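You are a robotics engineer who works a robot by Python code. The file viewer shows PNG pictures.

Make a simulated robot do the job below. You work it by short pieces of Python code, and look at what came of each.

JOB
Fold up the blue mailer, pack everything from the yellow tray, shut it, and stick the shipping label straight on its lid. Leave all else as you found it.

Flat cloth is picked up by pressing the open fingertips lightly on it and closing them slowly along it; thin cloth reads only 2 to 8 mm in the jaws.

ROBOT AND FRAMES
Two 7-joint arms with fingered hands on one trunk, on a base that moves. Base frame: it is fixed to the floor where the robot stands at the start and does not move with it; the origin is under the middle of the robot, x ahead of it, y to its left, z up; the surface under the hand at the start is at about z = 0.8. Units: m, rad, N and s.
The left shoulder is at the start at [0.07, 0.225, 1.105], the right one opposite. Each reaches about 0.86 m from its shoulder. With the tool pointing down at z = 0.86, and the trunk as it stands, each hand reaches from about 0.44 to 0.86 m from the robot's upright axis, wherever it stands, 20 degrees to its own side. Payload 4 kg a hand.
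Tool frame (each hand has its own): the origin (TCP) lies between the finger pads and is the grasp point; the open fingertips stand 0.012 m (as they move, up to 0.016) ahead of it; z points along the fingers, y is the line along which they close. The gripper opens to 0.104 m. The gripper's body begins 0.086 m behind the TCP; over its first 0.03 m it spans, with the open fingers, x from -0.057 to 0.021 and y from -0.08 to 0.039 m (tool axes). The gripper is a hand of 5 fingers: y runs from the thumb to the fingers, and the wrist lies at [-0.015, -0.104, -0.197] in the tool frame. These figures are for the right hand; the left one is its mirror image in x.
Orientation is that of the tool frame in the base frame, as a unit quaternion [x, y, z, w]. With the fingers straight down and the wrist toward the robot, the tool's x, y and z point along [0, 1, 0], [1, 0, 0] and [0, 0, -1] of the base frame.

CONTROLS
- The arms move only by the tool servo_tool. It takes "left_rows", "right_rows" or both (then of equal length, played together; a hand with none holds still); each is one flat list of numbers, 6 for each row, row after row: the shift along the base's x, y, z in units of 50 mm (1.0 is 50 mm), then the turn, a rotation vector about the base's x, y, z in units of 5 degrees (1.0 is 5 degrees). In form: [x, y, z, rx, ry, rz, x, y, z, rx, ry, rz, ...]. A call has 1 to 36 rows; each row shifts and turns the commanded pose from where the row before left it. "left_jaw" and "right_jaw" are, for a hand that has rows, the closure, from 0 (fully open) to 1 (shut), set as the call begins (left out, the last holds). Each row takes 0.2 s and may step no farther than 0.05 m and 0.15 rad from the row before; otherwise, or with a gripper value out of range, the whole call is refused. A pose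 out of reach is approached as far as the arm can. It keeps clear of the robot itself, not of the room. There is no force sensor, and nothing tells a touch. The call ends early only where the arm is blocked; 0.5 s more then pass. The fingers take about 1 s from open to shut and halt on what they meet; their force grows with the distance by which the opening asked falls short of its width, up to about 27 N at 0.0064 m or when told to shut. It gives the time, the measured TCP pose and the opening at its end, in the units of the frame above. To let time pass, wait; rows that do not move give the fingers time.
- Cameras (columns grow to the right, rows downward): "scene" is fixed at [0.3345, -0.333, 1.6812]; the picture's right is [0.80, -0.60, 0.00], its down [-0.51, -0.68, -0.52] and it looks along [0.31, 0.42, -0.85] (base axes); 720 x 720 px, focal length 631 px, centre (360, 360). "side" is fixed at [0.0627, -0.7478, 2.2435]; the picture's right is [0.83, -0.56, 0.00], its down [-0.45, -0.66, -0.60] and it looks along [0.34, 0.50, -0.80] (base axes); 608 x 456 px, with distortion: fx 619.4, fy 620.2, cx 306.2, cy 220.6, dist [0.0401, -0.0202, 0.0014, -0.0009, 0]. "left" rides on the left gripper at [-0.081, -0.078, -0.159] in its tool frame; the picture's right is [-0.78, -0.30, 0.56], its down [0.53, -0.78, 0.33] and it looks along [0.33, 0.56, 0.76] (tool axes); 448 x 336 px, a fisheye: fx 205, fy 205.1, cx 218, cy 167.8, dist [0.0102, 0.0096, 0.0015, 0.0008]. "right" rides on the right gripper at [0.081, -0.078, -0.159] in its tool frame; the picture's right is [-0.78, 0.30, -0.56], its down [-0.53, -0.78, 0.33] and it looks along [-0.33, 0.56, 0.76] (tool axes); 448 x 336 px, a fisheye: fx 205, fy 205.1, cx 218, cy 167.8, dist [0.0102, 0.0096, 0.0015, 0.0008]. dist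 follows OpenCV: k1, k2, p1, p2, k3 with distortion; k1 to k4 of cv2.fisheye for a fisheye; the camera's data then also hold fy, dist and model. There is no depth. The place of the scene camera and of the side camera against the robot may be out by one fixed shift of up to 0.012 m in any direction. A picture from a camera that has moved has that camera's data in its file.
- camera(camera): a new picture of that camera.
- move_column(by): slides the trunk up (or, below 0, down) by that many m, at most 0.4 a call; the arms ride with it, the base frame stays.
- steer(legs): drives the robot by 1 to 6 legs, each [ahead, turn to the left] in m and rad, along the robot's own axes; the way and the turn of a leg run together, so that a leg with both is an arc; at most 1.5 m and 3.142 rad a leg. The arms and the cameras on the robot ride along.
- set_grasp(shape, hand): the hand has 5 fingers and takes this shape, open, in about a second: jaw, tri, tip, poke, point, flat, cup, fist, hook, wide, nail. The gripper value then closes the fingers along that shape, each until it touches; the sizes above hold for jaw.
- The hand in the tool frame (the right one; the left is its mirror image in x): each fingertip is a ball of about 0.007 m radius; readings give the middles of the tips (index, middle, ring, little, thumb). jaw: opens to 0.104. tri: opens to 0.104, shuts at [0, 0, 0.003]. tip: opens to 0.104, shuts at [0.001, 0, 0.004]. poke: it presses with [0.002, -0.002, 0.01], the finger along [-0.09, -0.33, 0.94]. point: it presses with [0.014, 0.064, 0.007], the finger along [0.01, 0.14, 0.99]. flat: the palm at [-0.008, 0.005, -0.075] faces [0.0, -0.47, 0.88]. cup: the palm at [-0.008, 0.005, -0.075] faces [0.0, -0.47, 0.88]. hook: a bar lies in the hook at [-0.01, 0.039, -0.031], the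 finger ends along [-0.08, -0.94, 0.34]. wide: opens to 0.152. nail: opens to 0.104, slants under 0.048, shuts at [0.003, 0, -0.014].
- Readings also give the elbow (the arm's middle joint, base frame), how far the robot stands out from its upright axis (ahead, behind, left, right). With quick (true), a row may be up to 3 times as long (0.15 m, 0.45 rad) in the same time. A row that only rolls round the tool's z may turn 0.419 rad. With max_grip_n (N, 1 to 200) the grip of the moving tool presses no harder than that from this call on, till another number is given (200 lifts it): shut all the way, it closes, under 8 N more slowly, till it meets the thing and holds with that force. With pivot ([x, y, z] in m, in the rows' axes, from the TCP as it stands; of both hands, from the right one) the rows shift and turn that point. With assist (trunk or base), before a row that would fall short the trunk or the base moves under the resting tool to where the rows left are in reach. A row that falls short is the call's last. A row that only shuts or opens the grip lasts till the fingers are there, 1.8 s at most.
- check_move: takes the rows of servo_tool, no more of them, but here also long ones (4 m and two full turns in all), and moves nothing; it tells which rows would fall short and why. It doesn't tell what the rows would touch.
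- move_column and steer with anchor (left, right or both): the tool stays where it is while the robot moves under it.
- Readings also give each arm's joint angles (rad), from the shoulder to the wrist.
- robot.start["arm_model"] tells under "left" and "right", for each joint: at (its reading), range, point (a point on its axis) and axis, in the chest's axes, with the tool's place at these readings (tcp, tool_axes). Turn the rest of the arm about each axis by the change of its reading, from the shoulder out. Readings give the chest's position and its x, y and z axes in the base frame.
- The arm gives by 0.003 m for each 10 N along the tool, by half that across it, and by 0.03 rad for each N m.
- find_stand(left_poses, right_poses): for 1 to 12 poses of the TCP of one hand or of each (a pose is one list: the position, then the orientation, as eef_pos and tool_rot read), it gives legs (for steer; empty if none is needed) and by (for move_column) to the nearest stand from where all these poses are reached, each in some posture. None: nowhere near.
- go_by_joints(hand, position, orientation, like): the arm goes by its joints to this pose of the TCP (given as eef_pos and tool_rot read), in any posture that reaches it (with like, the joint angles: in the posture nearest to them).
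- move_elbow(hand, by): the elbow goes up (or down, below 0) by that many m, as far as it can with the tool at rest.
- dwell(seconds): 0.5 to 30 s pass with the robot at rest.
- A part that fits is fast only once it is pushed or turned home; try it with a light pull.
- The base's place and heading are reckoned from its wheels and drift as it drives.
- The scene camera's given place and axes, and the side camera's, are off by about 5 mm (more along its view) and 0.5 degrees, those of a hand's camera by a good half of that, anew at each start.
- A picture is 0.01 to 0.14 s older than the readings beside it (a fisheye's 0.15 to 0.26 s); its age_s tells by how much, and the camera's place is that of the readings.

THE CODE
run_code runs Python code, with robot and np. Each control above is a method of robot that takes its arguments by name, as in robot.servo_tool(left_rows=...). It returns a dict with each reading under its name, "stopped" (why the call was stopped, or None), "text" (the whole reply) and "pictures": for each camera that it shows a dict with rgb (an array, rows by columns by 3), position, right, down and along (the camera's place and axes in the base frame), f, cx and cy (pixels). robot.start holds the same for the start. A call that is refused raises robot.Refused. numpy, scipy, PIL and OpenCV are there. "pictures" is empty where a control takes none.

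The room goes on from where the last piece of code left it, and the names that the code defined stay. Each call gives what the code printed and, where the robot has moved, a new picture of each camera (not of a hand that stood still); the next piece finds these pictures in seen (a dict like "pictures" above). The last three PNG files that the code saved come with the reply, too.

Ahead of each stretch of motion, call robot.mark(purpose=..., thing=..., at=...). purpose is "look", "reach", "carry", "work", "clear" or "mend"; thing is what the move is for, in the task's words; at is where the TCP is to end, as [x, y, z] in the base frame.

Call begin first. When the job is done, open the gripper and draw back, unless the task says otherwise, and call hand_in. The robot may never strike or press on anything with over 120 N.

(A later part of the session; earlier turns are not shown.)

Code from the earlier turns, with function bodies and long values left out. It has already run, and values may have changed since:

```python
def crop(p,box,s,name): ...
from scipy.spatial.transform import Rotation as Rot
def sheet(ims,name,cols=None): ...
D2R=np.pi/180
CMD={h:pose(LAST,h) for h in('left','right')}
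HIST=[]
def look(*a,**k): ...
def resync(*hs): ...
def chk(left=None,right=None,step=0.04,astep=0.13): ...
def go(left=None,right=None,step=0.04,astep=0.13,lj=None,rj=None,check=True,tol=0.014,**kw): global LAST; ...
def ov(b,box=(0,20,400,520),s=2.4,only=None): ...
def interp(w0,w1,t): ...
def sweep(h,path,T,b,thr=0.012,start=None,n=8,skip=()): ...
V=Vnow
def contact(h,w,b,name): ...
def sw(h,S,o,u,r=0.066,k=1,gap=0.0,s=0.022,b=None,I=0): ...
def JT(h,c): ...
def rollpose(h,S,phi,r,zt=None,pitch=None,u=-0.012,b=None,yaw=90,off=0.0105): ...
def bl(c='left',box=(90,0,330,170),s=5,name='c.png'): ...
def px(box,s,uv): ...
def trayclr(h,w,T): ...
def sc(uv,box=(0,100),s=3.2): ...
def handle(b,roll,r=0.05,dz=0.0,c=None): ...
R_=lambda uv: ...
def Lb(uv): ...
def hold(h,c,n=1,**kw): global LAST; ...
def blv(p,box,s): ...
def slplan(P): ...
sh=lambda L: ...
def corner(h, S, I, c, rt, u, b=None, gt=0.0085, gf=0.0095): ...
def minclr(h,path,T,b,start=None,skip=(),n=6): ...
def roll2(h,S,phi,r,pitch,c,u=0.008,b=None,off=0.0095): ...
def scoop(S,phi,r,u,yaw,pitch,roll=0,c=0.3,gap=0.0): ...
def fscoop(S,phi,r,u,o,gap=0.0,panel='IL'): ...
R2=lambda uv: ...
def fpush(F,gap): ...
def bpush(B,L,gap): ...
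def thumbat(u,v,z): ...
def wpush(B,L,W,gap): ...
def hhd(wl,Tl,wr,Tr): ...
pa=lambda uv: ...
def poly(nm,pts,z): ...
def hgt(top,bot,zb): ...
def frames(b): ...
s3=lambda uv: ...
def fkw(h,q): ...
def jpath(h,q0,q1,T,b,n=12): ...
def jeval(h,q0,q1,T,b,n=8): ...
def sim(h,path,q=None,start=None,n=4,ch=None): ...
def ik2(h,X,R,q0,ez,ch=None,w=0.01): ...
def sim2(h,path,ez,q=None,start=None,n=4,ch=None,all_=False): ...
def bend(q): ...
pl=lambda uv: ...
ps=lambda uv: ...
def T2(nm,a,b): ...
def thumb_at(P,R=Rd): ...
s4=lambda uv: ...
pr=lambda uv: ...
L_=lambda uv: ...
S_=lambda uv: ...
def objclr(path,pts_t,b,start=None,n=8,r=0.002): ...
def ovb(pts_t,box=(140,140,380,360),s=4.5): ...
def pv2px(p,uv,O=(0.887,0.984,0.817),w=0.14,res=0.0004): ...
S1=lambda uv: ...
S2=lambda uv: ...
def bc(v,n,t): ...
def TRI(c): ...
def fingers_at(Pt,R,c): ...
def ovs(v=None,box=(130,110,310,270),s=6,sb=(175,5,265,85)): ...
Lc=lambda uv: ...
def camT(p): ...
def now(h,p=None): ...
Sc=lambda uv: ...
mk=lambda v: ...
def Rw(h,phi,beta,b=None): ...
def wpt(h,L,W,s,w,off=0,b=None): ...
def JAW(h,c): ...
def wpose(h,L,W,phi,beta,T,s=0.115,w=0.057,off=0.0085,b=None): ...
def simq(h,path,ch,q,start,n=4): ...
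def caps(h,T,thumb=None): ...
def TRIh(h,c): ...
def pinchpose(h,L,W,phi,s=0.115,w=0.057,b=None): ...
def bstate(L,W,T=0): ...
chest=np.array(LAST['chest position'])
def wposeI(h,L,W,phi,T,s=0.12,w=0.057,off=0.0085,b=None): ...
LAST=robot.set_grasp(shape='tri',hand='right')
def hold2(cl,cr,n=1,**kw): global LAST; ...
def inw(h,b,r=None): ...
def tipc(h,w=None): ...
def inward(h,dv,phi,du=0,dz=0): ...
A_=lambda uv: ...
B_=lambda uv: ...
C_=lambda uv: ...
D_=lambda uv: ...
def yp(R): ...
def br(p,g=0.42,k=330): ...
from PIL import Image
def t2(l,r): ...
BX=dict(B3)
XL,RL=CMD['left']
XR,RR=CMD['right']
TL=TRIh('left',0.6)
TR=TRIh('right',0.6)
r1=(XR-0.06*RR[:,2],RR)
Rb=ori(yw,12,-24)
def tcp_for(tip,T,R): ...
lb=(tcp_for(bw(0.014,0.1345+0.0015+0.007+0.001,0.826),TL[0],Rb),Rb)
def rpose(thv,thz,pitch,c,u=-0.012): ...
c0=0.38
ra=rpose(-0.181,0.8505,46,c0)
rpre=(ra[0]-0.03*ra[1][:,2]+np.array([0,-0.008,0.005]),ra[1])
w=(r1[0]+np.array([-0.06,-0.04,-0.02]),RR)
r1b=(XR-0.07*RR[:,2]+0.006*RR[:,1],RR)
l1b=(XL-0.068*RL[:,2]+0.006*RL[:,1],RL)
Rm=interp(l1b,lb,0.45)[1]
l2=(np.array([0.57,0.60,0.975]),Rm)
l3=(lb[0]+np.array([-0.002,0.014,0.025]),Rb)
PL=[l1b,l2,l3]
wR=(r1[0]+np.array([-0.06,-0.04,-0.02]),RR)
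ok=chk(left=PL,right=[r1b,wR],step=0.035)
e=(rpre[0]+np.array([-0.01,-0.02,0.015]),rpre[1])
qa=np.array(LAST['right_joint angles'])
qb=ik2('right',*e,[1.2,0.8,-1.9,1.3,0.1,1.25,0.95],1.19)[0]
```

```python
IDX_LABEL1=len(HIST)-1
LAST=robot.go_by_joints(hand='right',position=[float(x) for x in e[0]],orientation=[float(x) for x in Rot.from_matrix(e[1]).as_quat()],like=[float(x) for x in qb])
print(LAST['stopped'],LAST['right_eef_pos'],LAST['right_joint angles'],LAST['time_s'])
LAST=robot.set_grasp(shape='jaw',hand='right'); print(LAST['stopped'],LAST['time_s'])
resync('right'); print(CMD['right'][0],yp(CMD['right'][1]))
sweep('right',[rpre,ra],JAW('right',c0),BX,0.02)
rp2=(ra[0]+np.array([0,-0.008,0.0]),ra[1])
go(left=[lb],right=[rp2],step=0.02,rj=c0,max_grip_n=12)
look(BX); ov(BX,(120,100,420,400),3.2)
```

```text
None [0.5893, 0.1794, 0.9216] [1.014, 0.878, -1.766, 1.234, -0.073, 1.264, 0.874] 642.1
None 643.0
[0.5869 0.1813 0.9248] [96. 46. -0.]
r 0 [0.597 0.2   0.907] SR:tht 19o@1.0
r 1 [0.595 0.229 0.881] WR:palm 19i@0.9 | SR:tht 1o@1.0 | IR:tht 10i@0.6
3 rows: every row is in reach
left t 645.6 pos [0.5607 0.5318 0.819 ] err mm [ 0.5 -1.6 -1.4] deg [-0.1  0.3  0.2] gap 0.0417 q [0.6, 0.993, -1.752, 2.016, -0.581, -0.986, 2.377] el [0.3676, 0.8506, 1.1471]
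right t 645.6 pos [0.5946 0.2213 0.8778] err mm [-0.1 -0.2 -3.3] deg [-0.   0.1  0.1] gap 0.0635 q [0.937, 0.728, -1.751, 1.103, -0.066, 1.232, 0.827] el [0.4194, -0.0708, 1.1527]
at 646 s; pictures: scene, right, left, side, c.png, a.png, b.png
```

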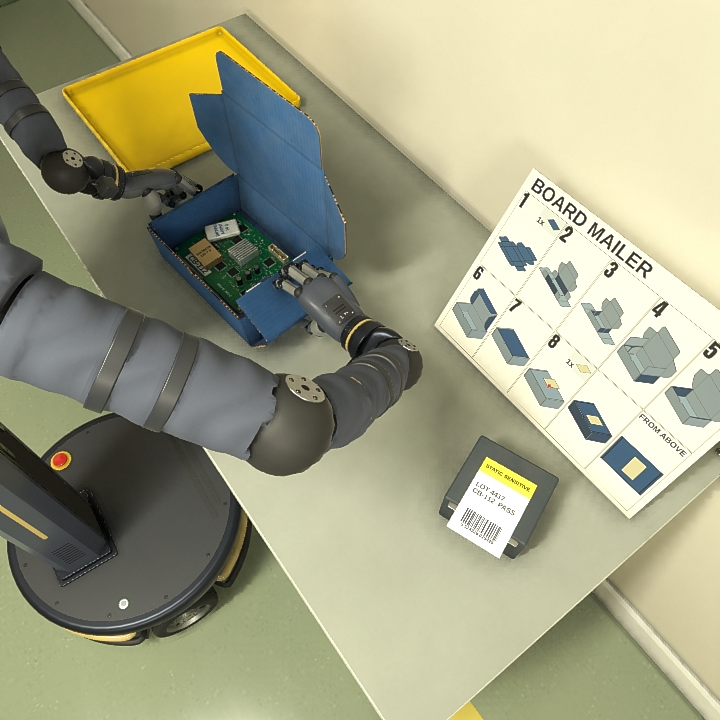

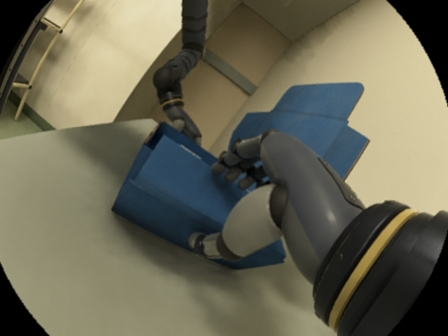

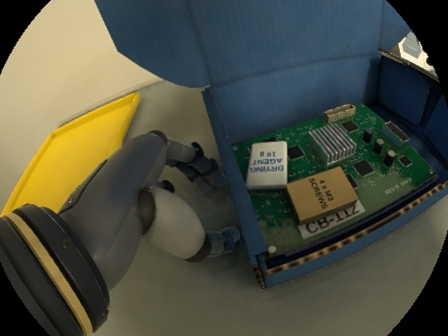

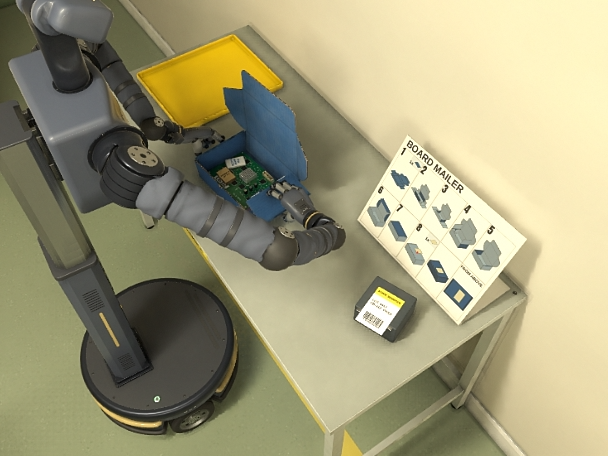

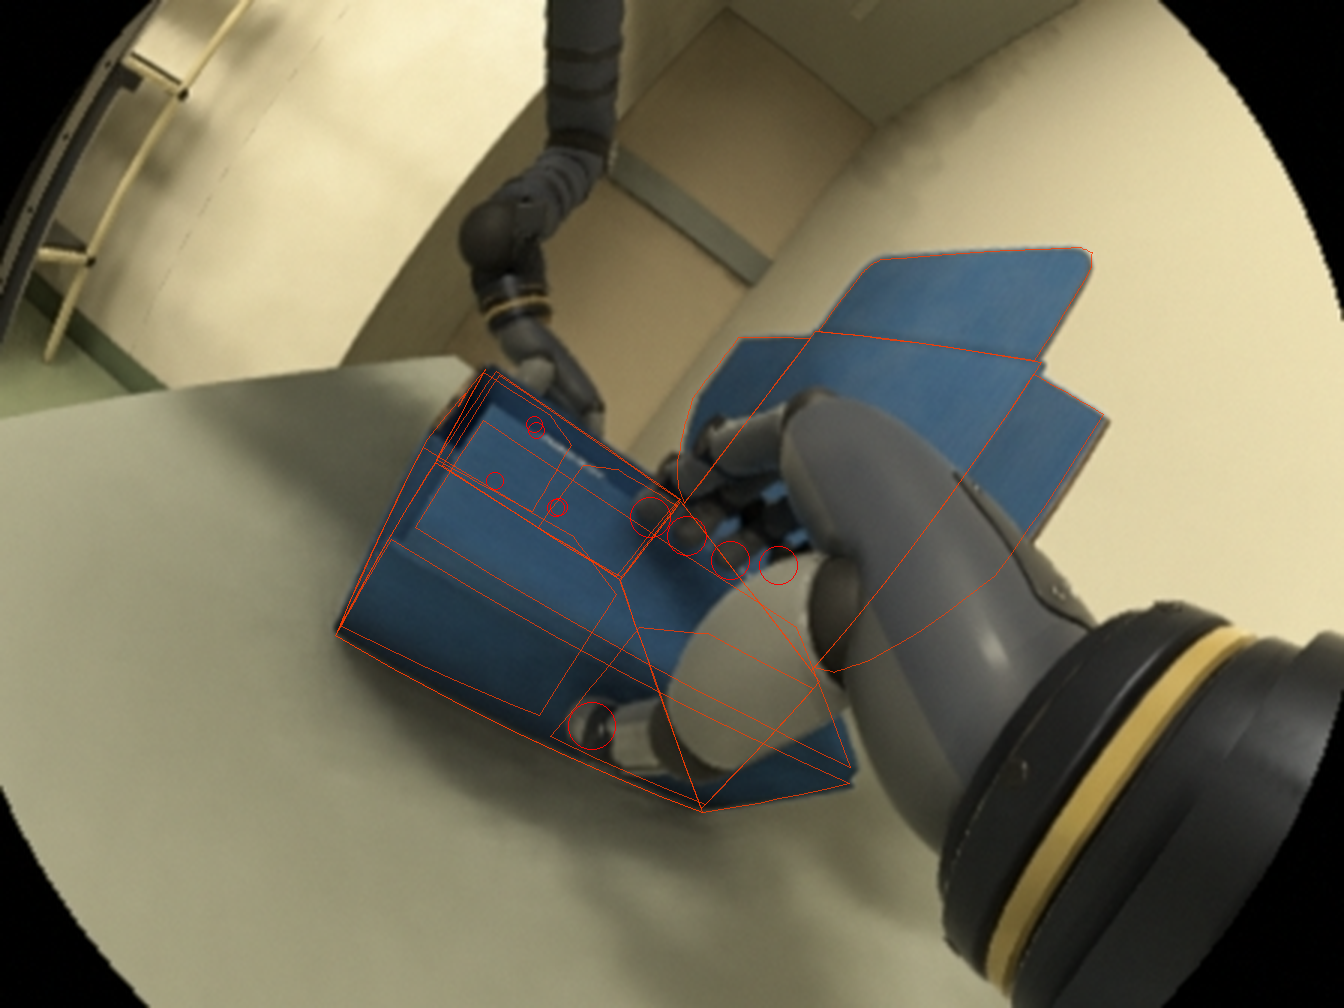

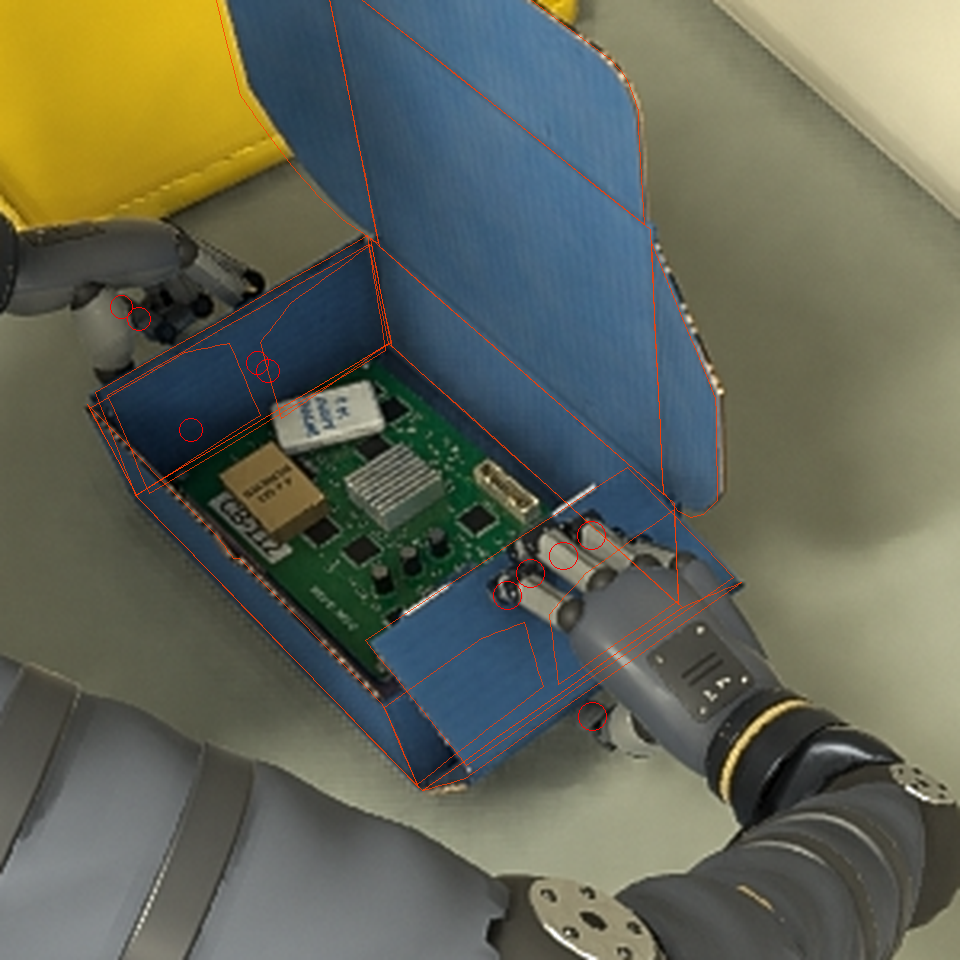

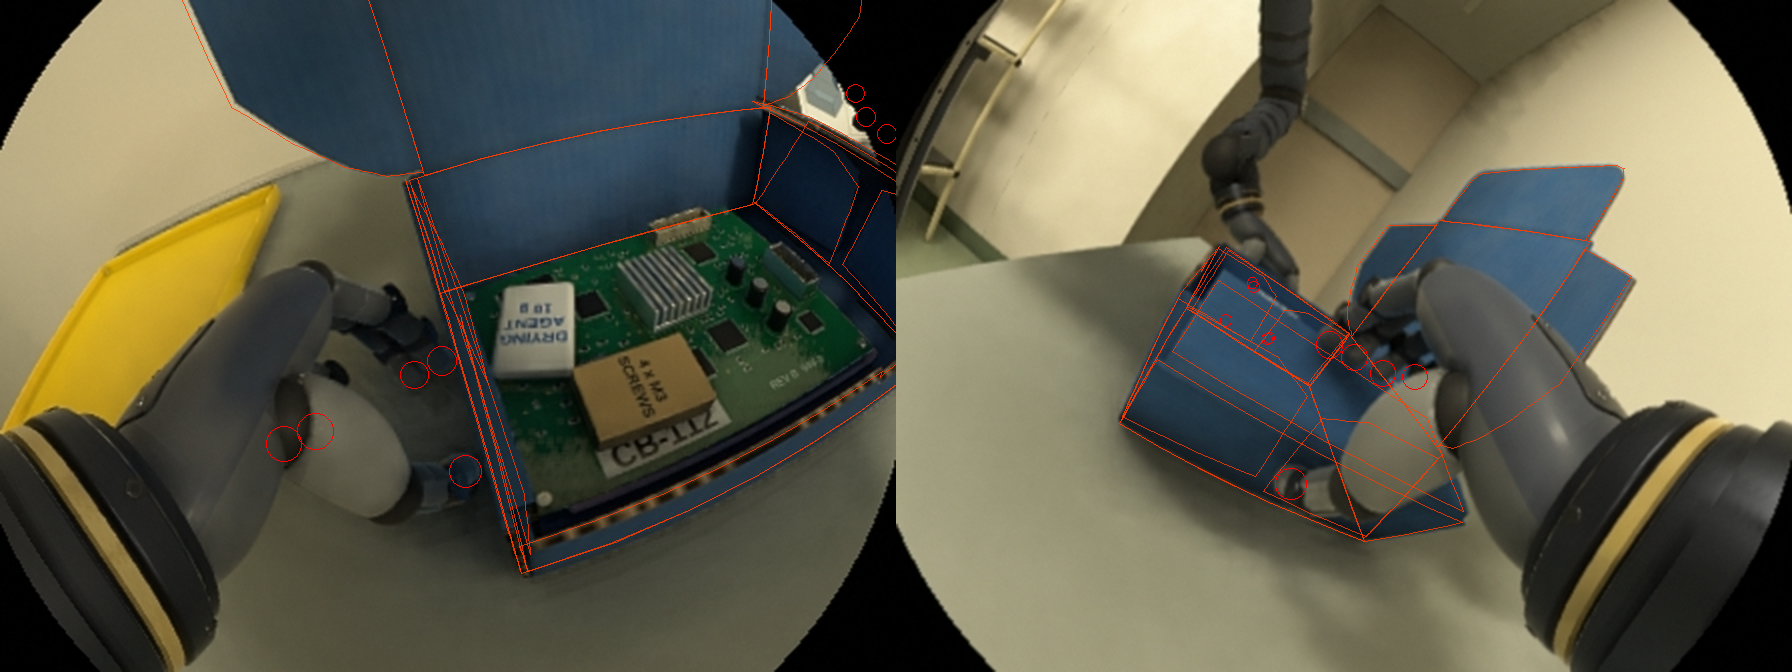

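```python
def thumb_at(SR,r):
    a=SR*D2R; return (-0.1345-r*np.cos(a)-0.0085*np.sin(a),0.801+r*np.sin(a)-0.0085*np.cos(a))
P=[rpose(*thumb_at(S,r),p,c0) for S,r,p in [(62,0.066,42),(74,0.066,34),(85,0.064,24),(87,0.056,13),(87,0.049,5)]]
Bs=[BX]+[dict(BX,SR=S,IR=I) for S,I in [(62,113),(74,113),(85,113),(87,116),(87,126)]]
sweep('right',P,JAW('right',c0),Bs,0.012); sim('right',P)
robot.mark(purpose='mend',thing='right side wall of the blue mailer',at=[float(x) for x in P[-1][0]])
go(right=P,step=0.015)
look(Bs[-1]); ov(Bs[-1],(120,100,420,400),3.2)
```

```text
r 0 [0.594 0.24  0.884] SR:tht 1o@1.0 | IR:f1 12o@0.1
r 1 [0.592 0.255 0.887] SR:tht 0o@1.0
r 2 [0.59  0.271 0.883] EFR:tht 9o@1.0 | SR:tht 1o@1.0
r 3 [0.59  0.277 0.868] EFR:tht 6o@1.0 | SR:tht 1o@1.0 | IR:f1 3o@1.0
r 4 [0.589 0.278 0.855] EFR:tht 6o@1.0 | SR:tht 0o@1.0 | IR:f1 1o@1.0
[0.594 0.24  0.884] [ 0.98  0.75 -1.78  1.22 -0.11  1.1   0.87] 0.0 el [ 0.42 -0.08  1.17]
[0.592 0.255 0.887] [ 1.07  0.77 -1.85  1.37 -0.2   0.9   0.98] 0.0 el [ 0.43 -0.08  1.19]
[0.59  0.271 0.883] [ 1.21  0.74 -1.98  1.5  -0.31  0.69  1.14] 0.0 el [ 0.45 -0.08  1.21]
[0.59  0.277 0.868] [ 1.36  0.65 -2.16  1.57 -0.42  0.5   1.33] 0.0 el [ 0.48 -0.05  1.24]
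[0.589 0.278 0.855] [ 1.46  0.54 -2.32  1.6  -0.47  0.38  1.47] 0.0 el [ 0.51 -0.03  1.27]
10 rows: every row is in reach
right t 648.1 pos [0.5905 0.2763 0.8521] err mm [ 1.1 -2.  -3.3] deg [-0.2  0.1 -0.2] gap 0.0639 q [1.452, 0.539, -2.304, 1.588, -0.506, 0.393, 1.499] el [0.5016, -0.0265, 1.2624]
at 648 s; pictures: scene, right, side, c.png, a.png, b.png
```

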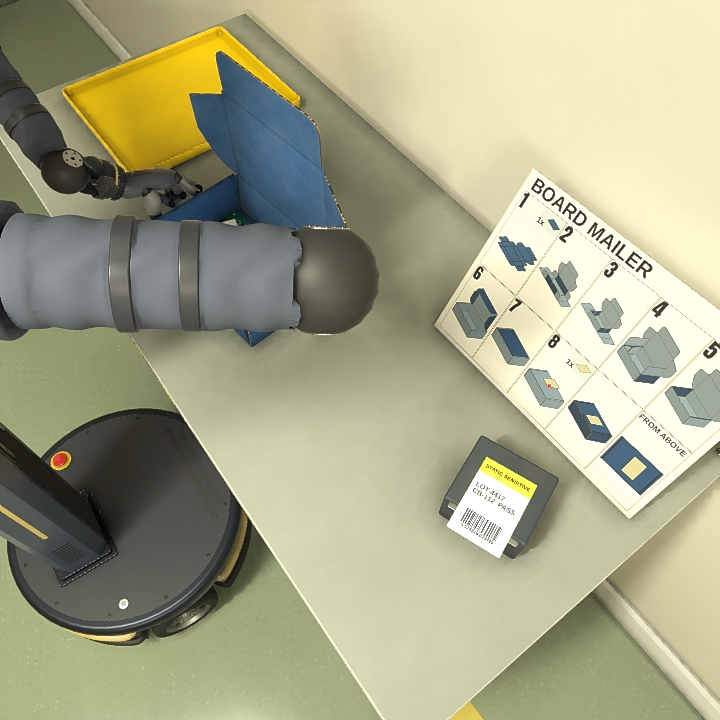

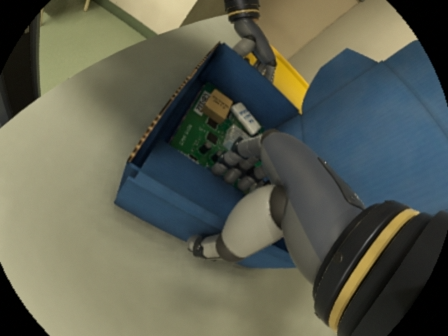

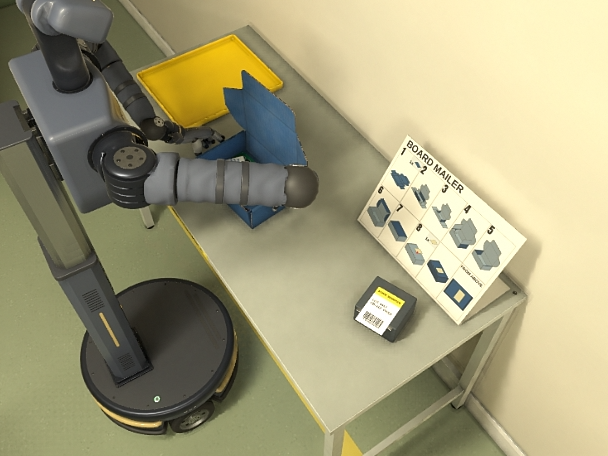

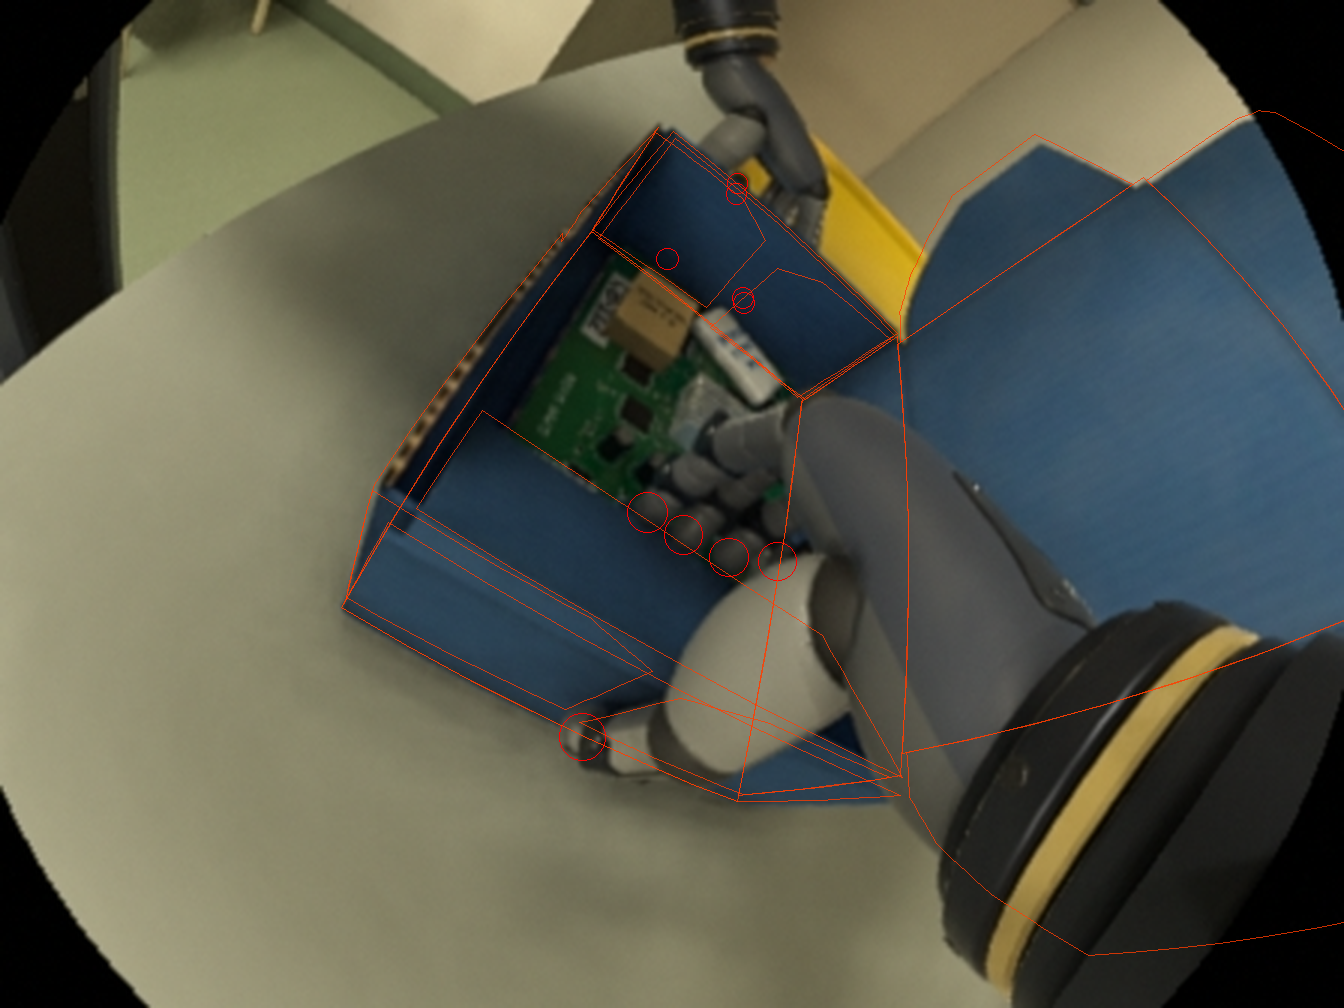

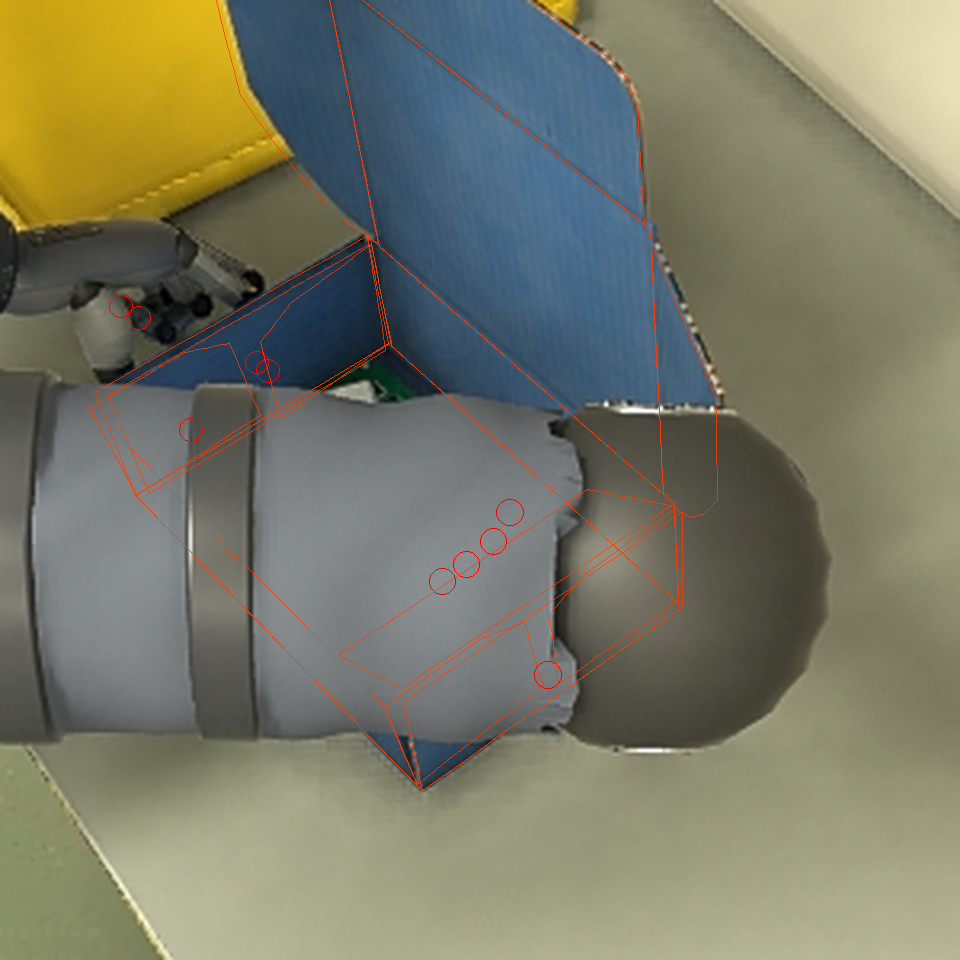

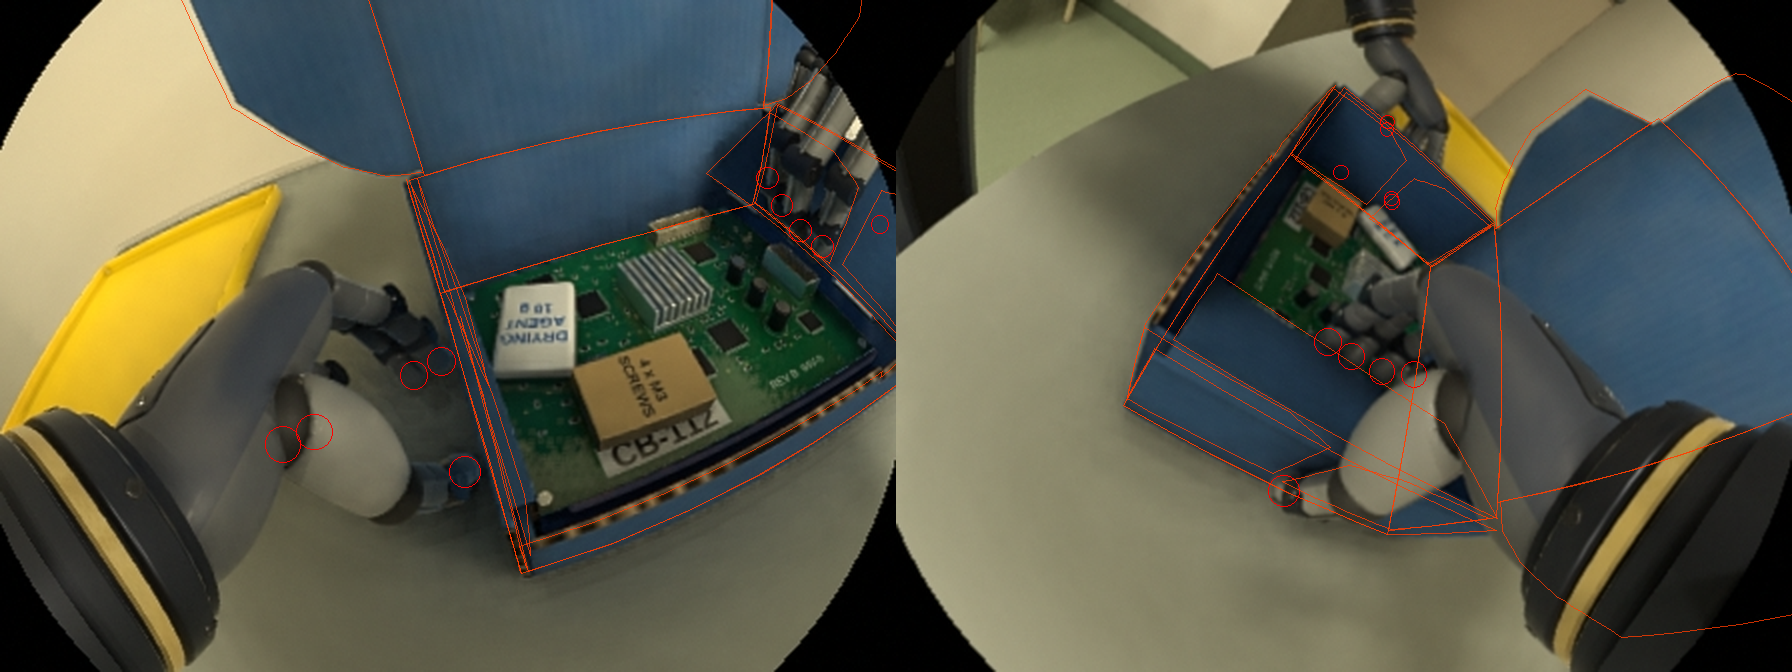

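```python
w=rpose(-0.1445,0.850,4,0.66)
go(right=[w],step=0.02,rj=0.66,max_grip_n=12,check=False)
b=dict(BX,SR=87,IR=148); look(b); ov(b,(120,100,420,400),3.2); bl('left',(300,40,448,230),7,'a.png')
```

```text
right t 648.9 pos [0.5903 0.2625 0.8503] err mm [-0.6 -2.5 -4.1] deg [ 0.4  0.  -0.3] gap 0.0541 q [1.457, 0.565, -2.313, 1.59, -0.511, 0.405, 1.487] el [0.4997, -0.0346, 1.2619]
at 650 s; pictures: scene, right, side, c.png, b.png, a.png
```

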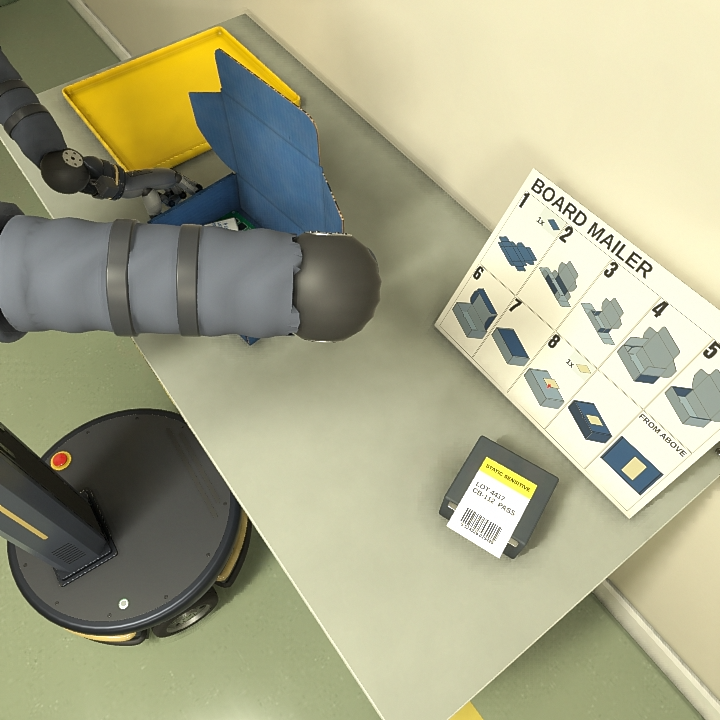

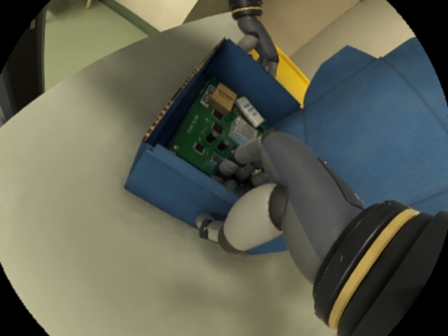

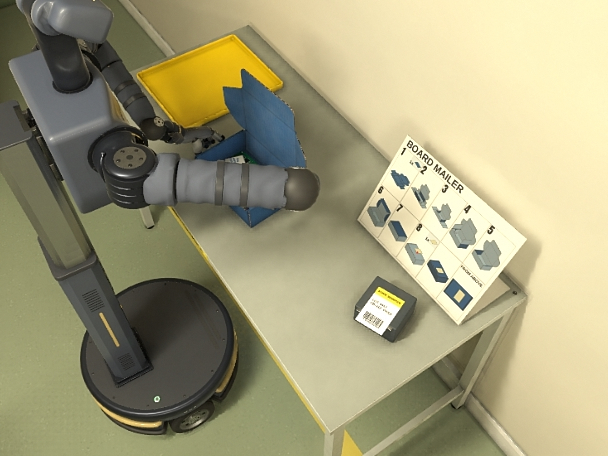

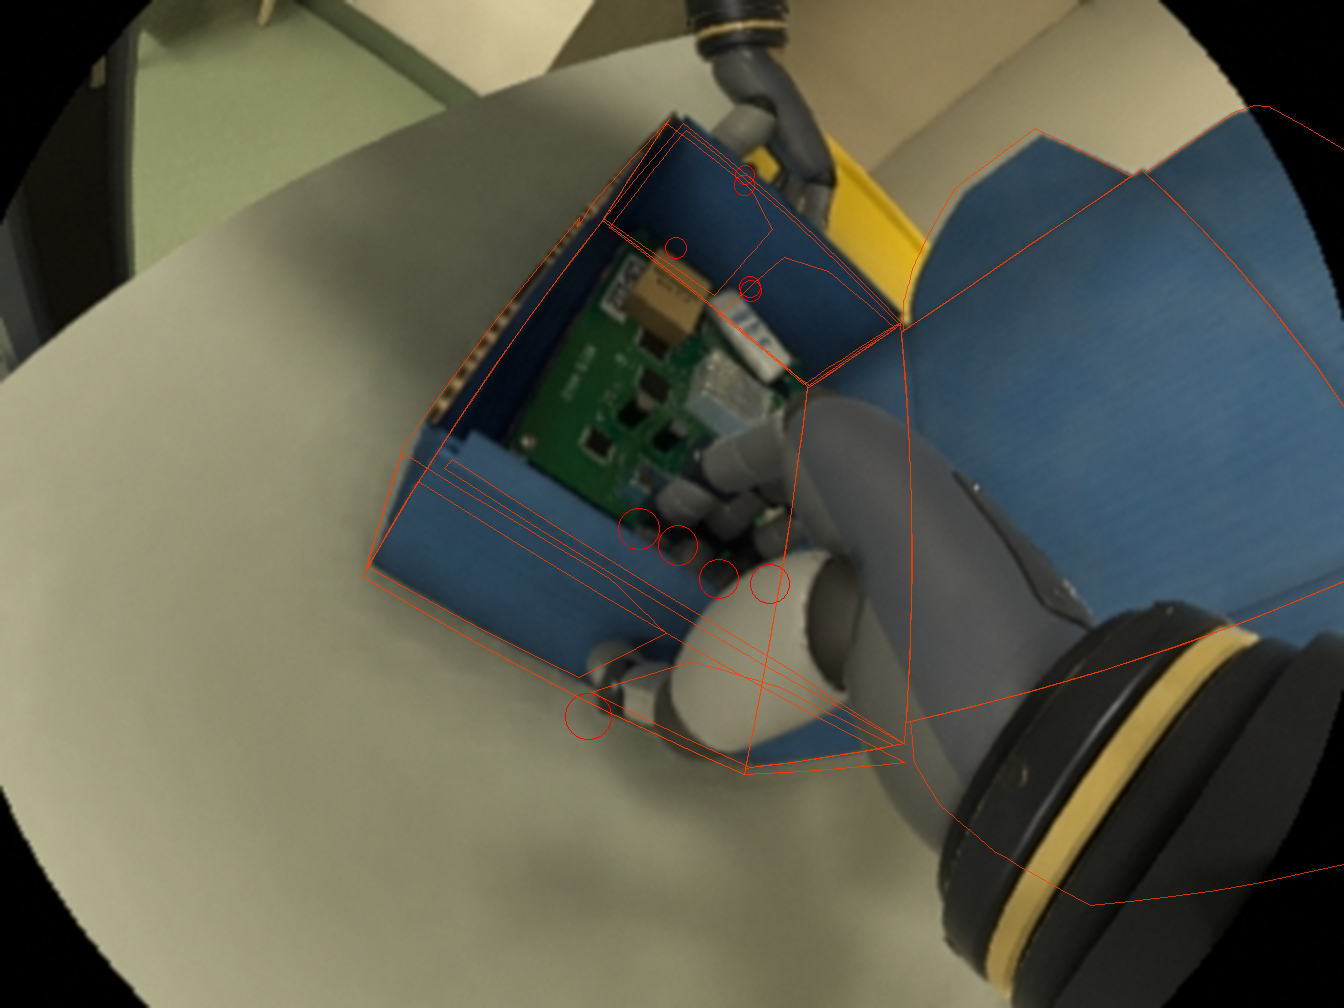

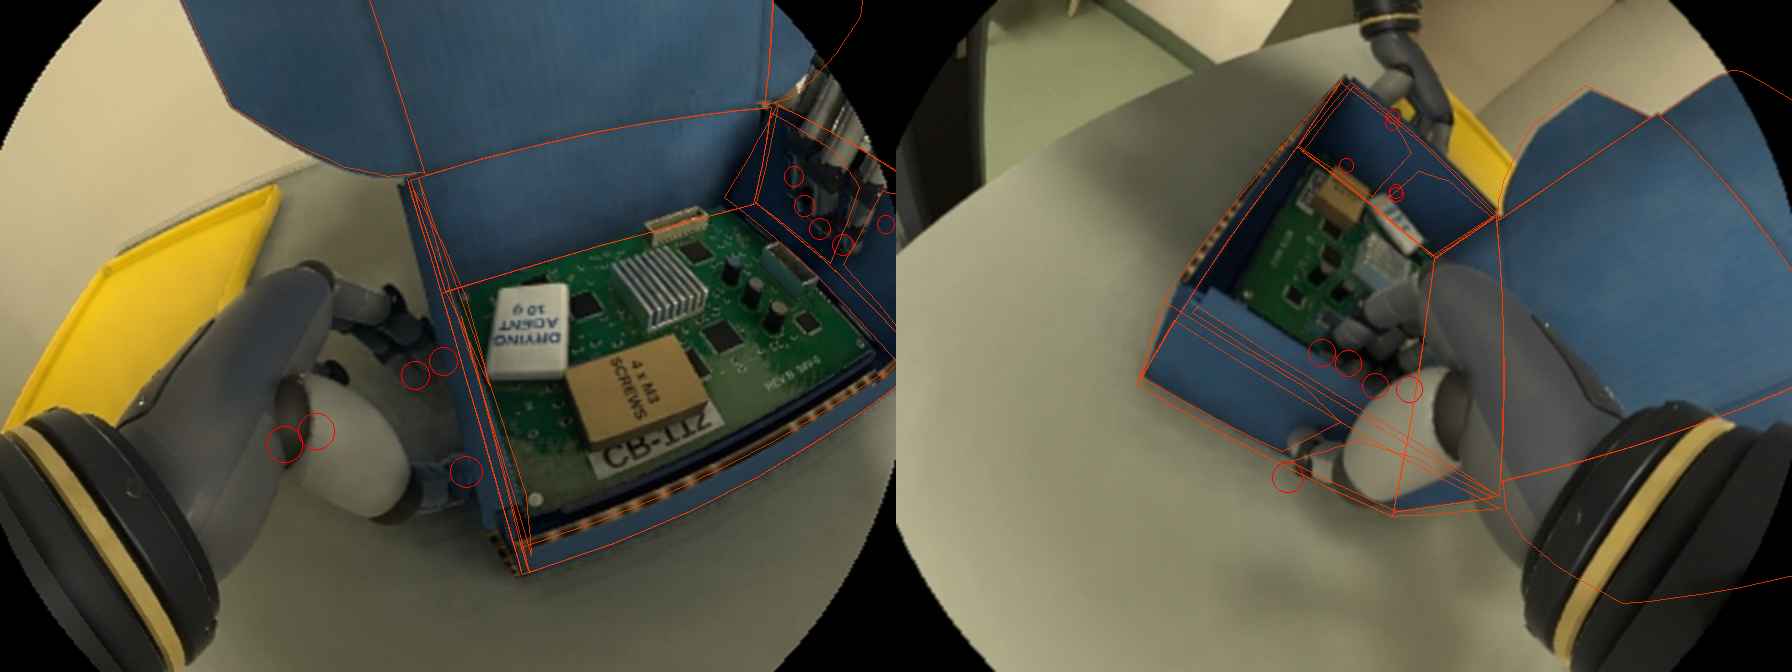

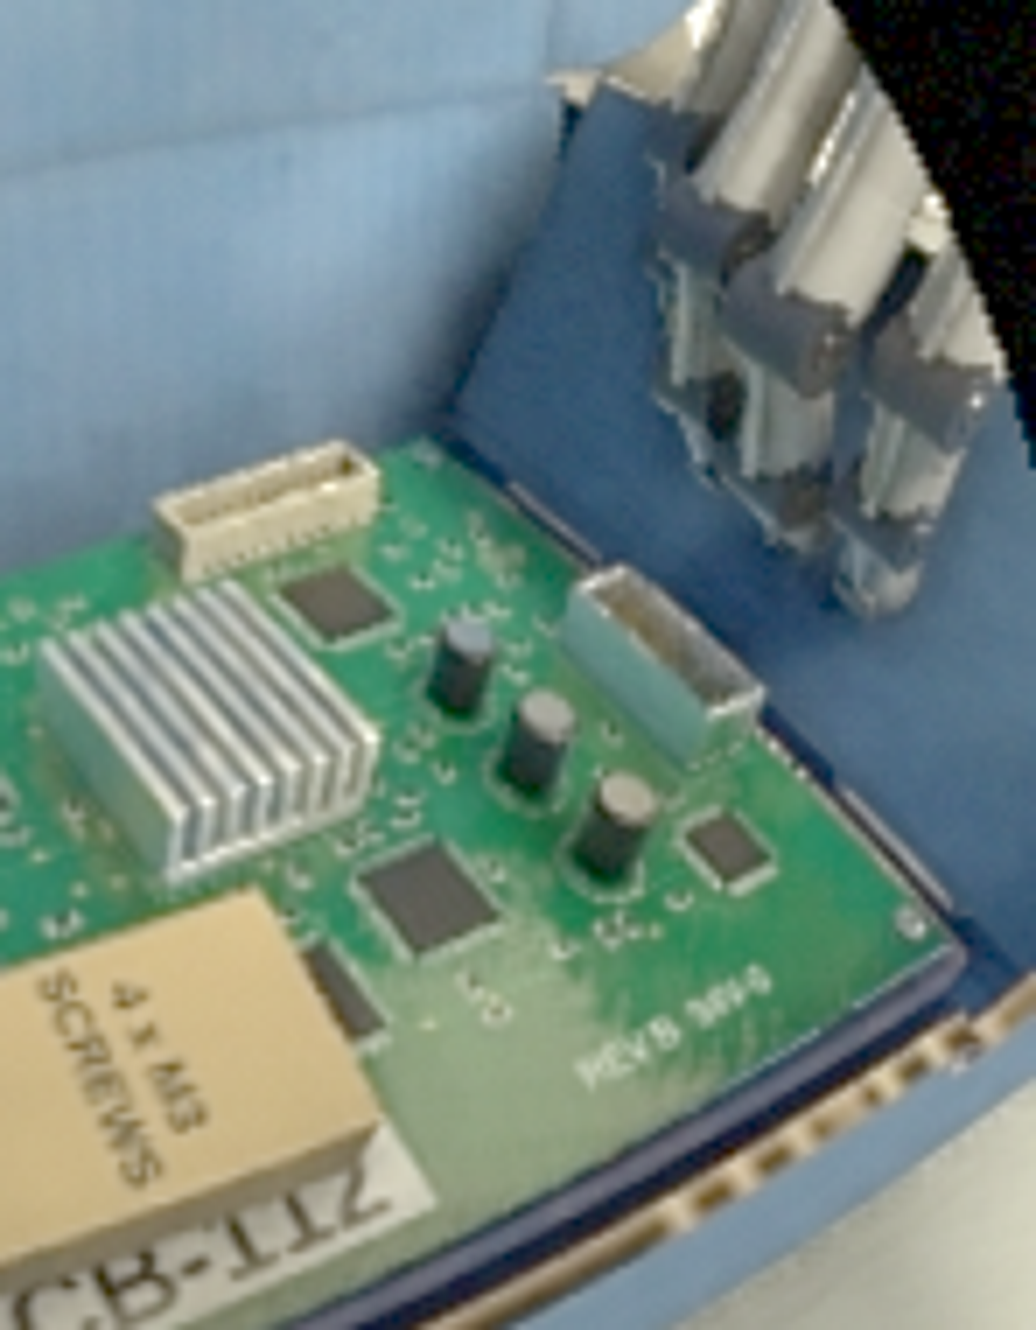

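```python
r=robot.check_move(right_rows=[0]*6); print(r['text'])
V0=HIST[-2][1]
look(b)
print(now('left'),now('right'))
ims=[Image.fromarray(br(p,0.55,300)['rgb']).crop((185,70,315,300)).resize((650,1150),Image.BICUBIC) for p in (V0['left'],V['left'])]
sheet(ims,'a.png')
bl('right',(100,30,330,270),5,'b.png'); crop(V['scene'],(120,130,300,260),7,'c.png')
```

```text
every row is in reach
right fingertips at the last pose, as now bent (base frame): [[0.583, 0.282, 0.85], [0.6, 0.286, 0.85], [0.616, 0.293, 0.853], [0.631, 0.288, 0.865], [0.592, 0.246, 0.848]]
(array([0.5612, 0.5327, 0.82  ]), array([[-0.104 ,  0.9634,  0.2471],
       [ 0.9087,  0.1929, -0.3701],
       [-0.4043,  0.1861, -0.8954]])) (array([0.591 , 0.2649, 0.8528]), array([[-0.9944, -0.1044, -0.0111],
       [-0.1047,  0.9919,  0.0729],
       [ 0.0034,  0.0736, -0.9972]]))
at 650 s; pictures: scene, side, a.png, b.png, c.png
```

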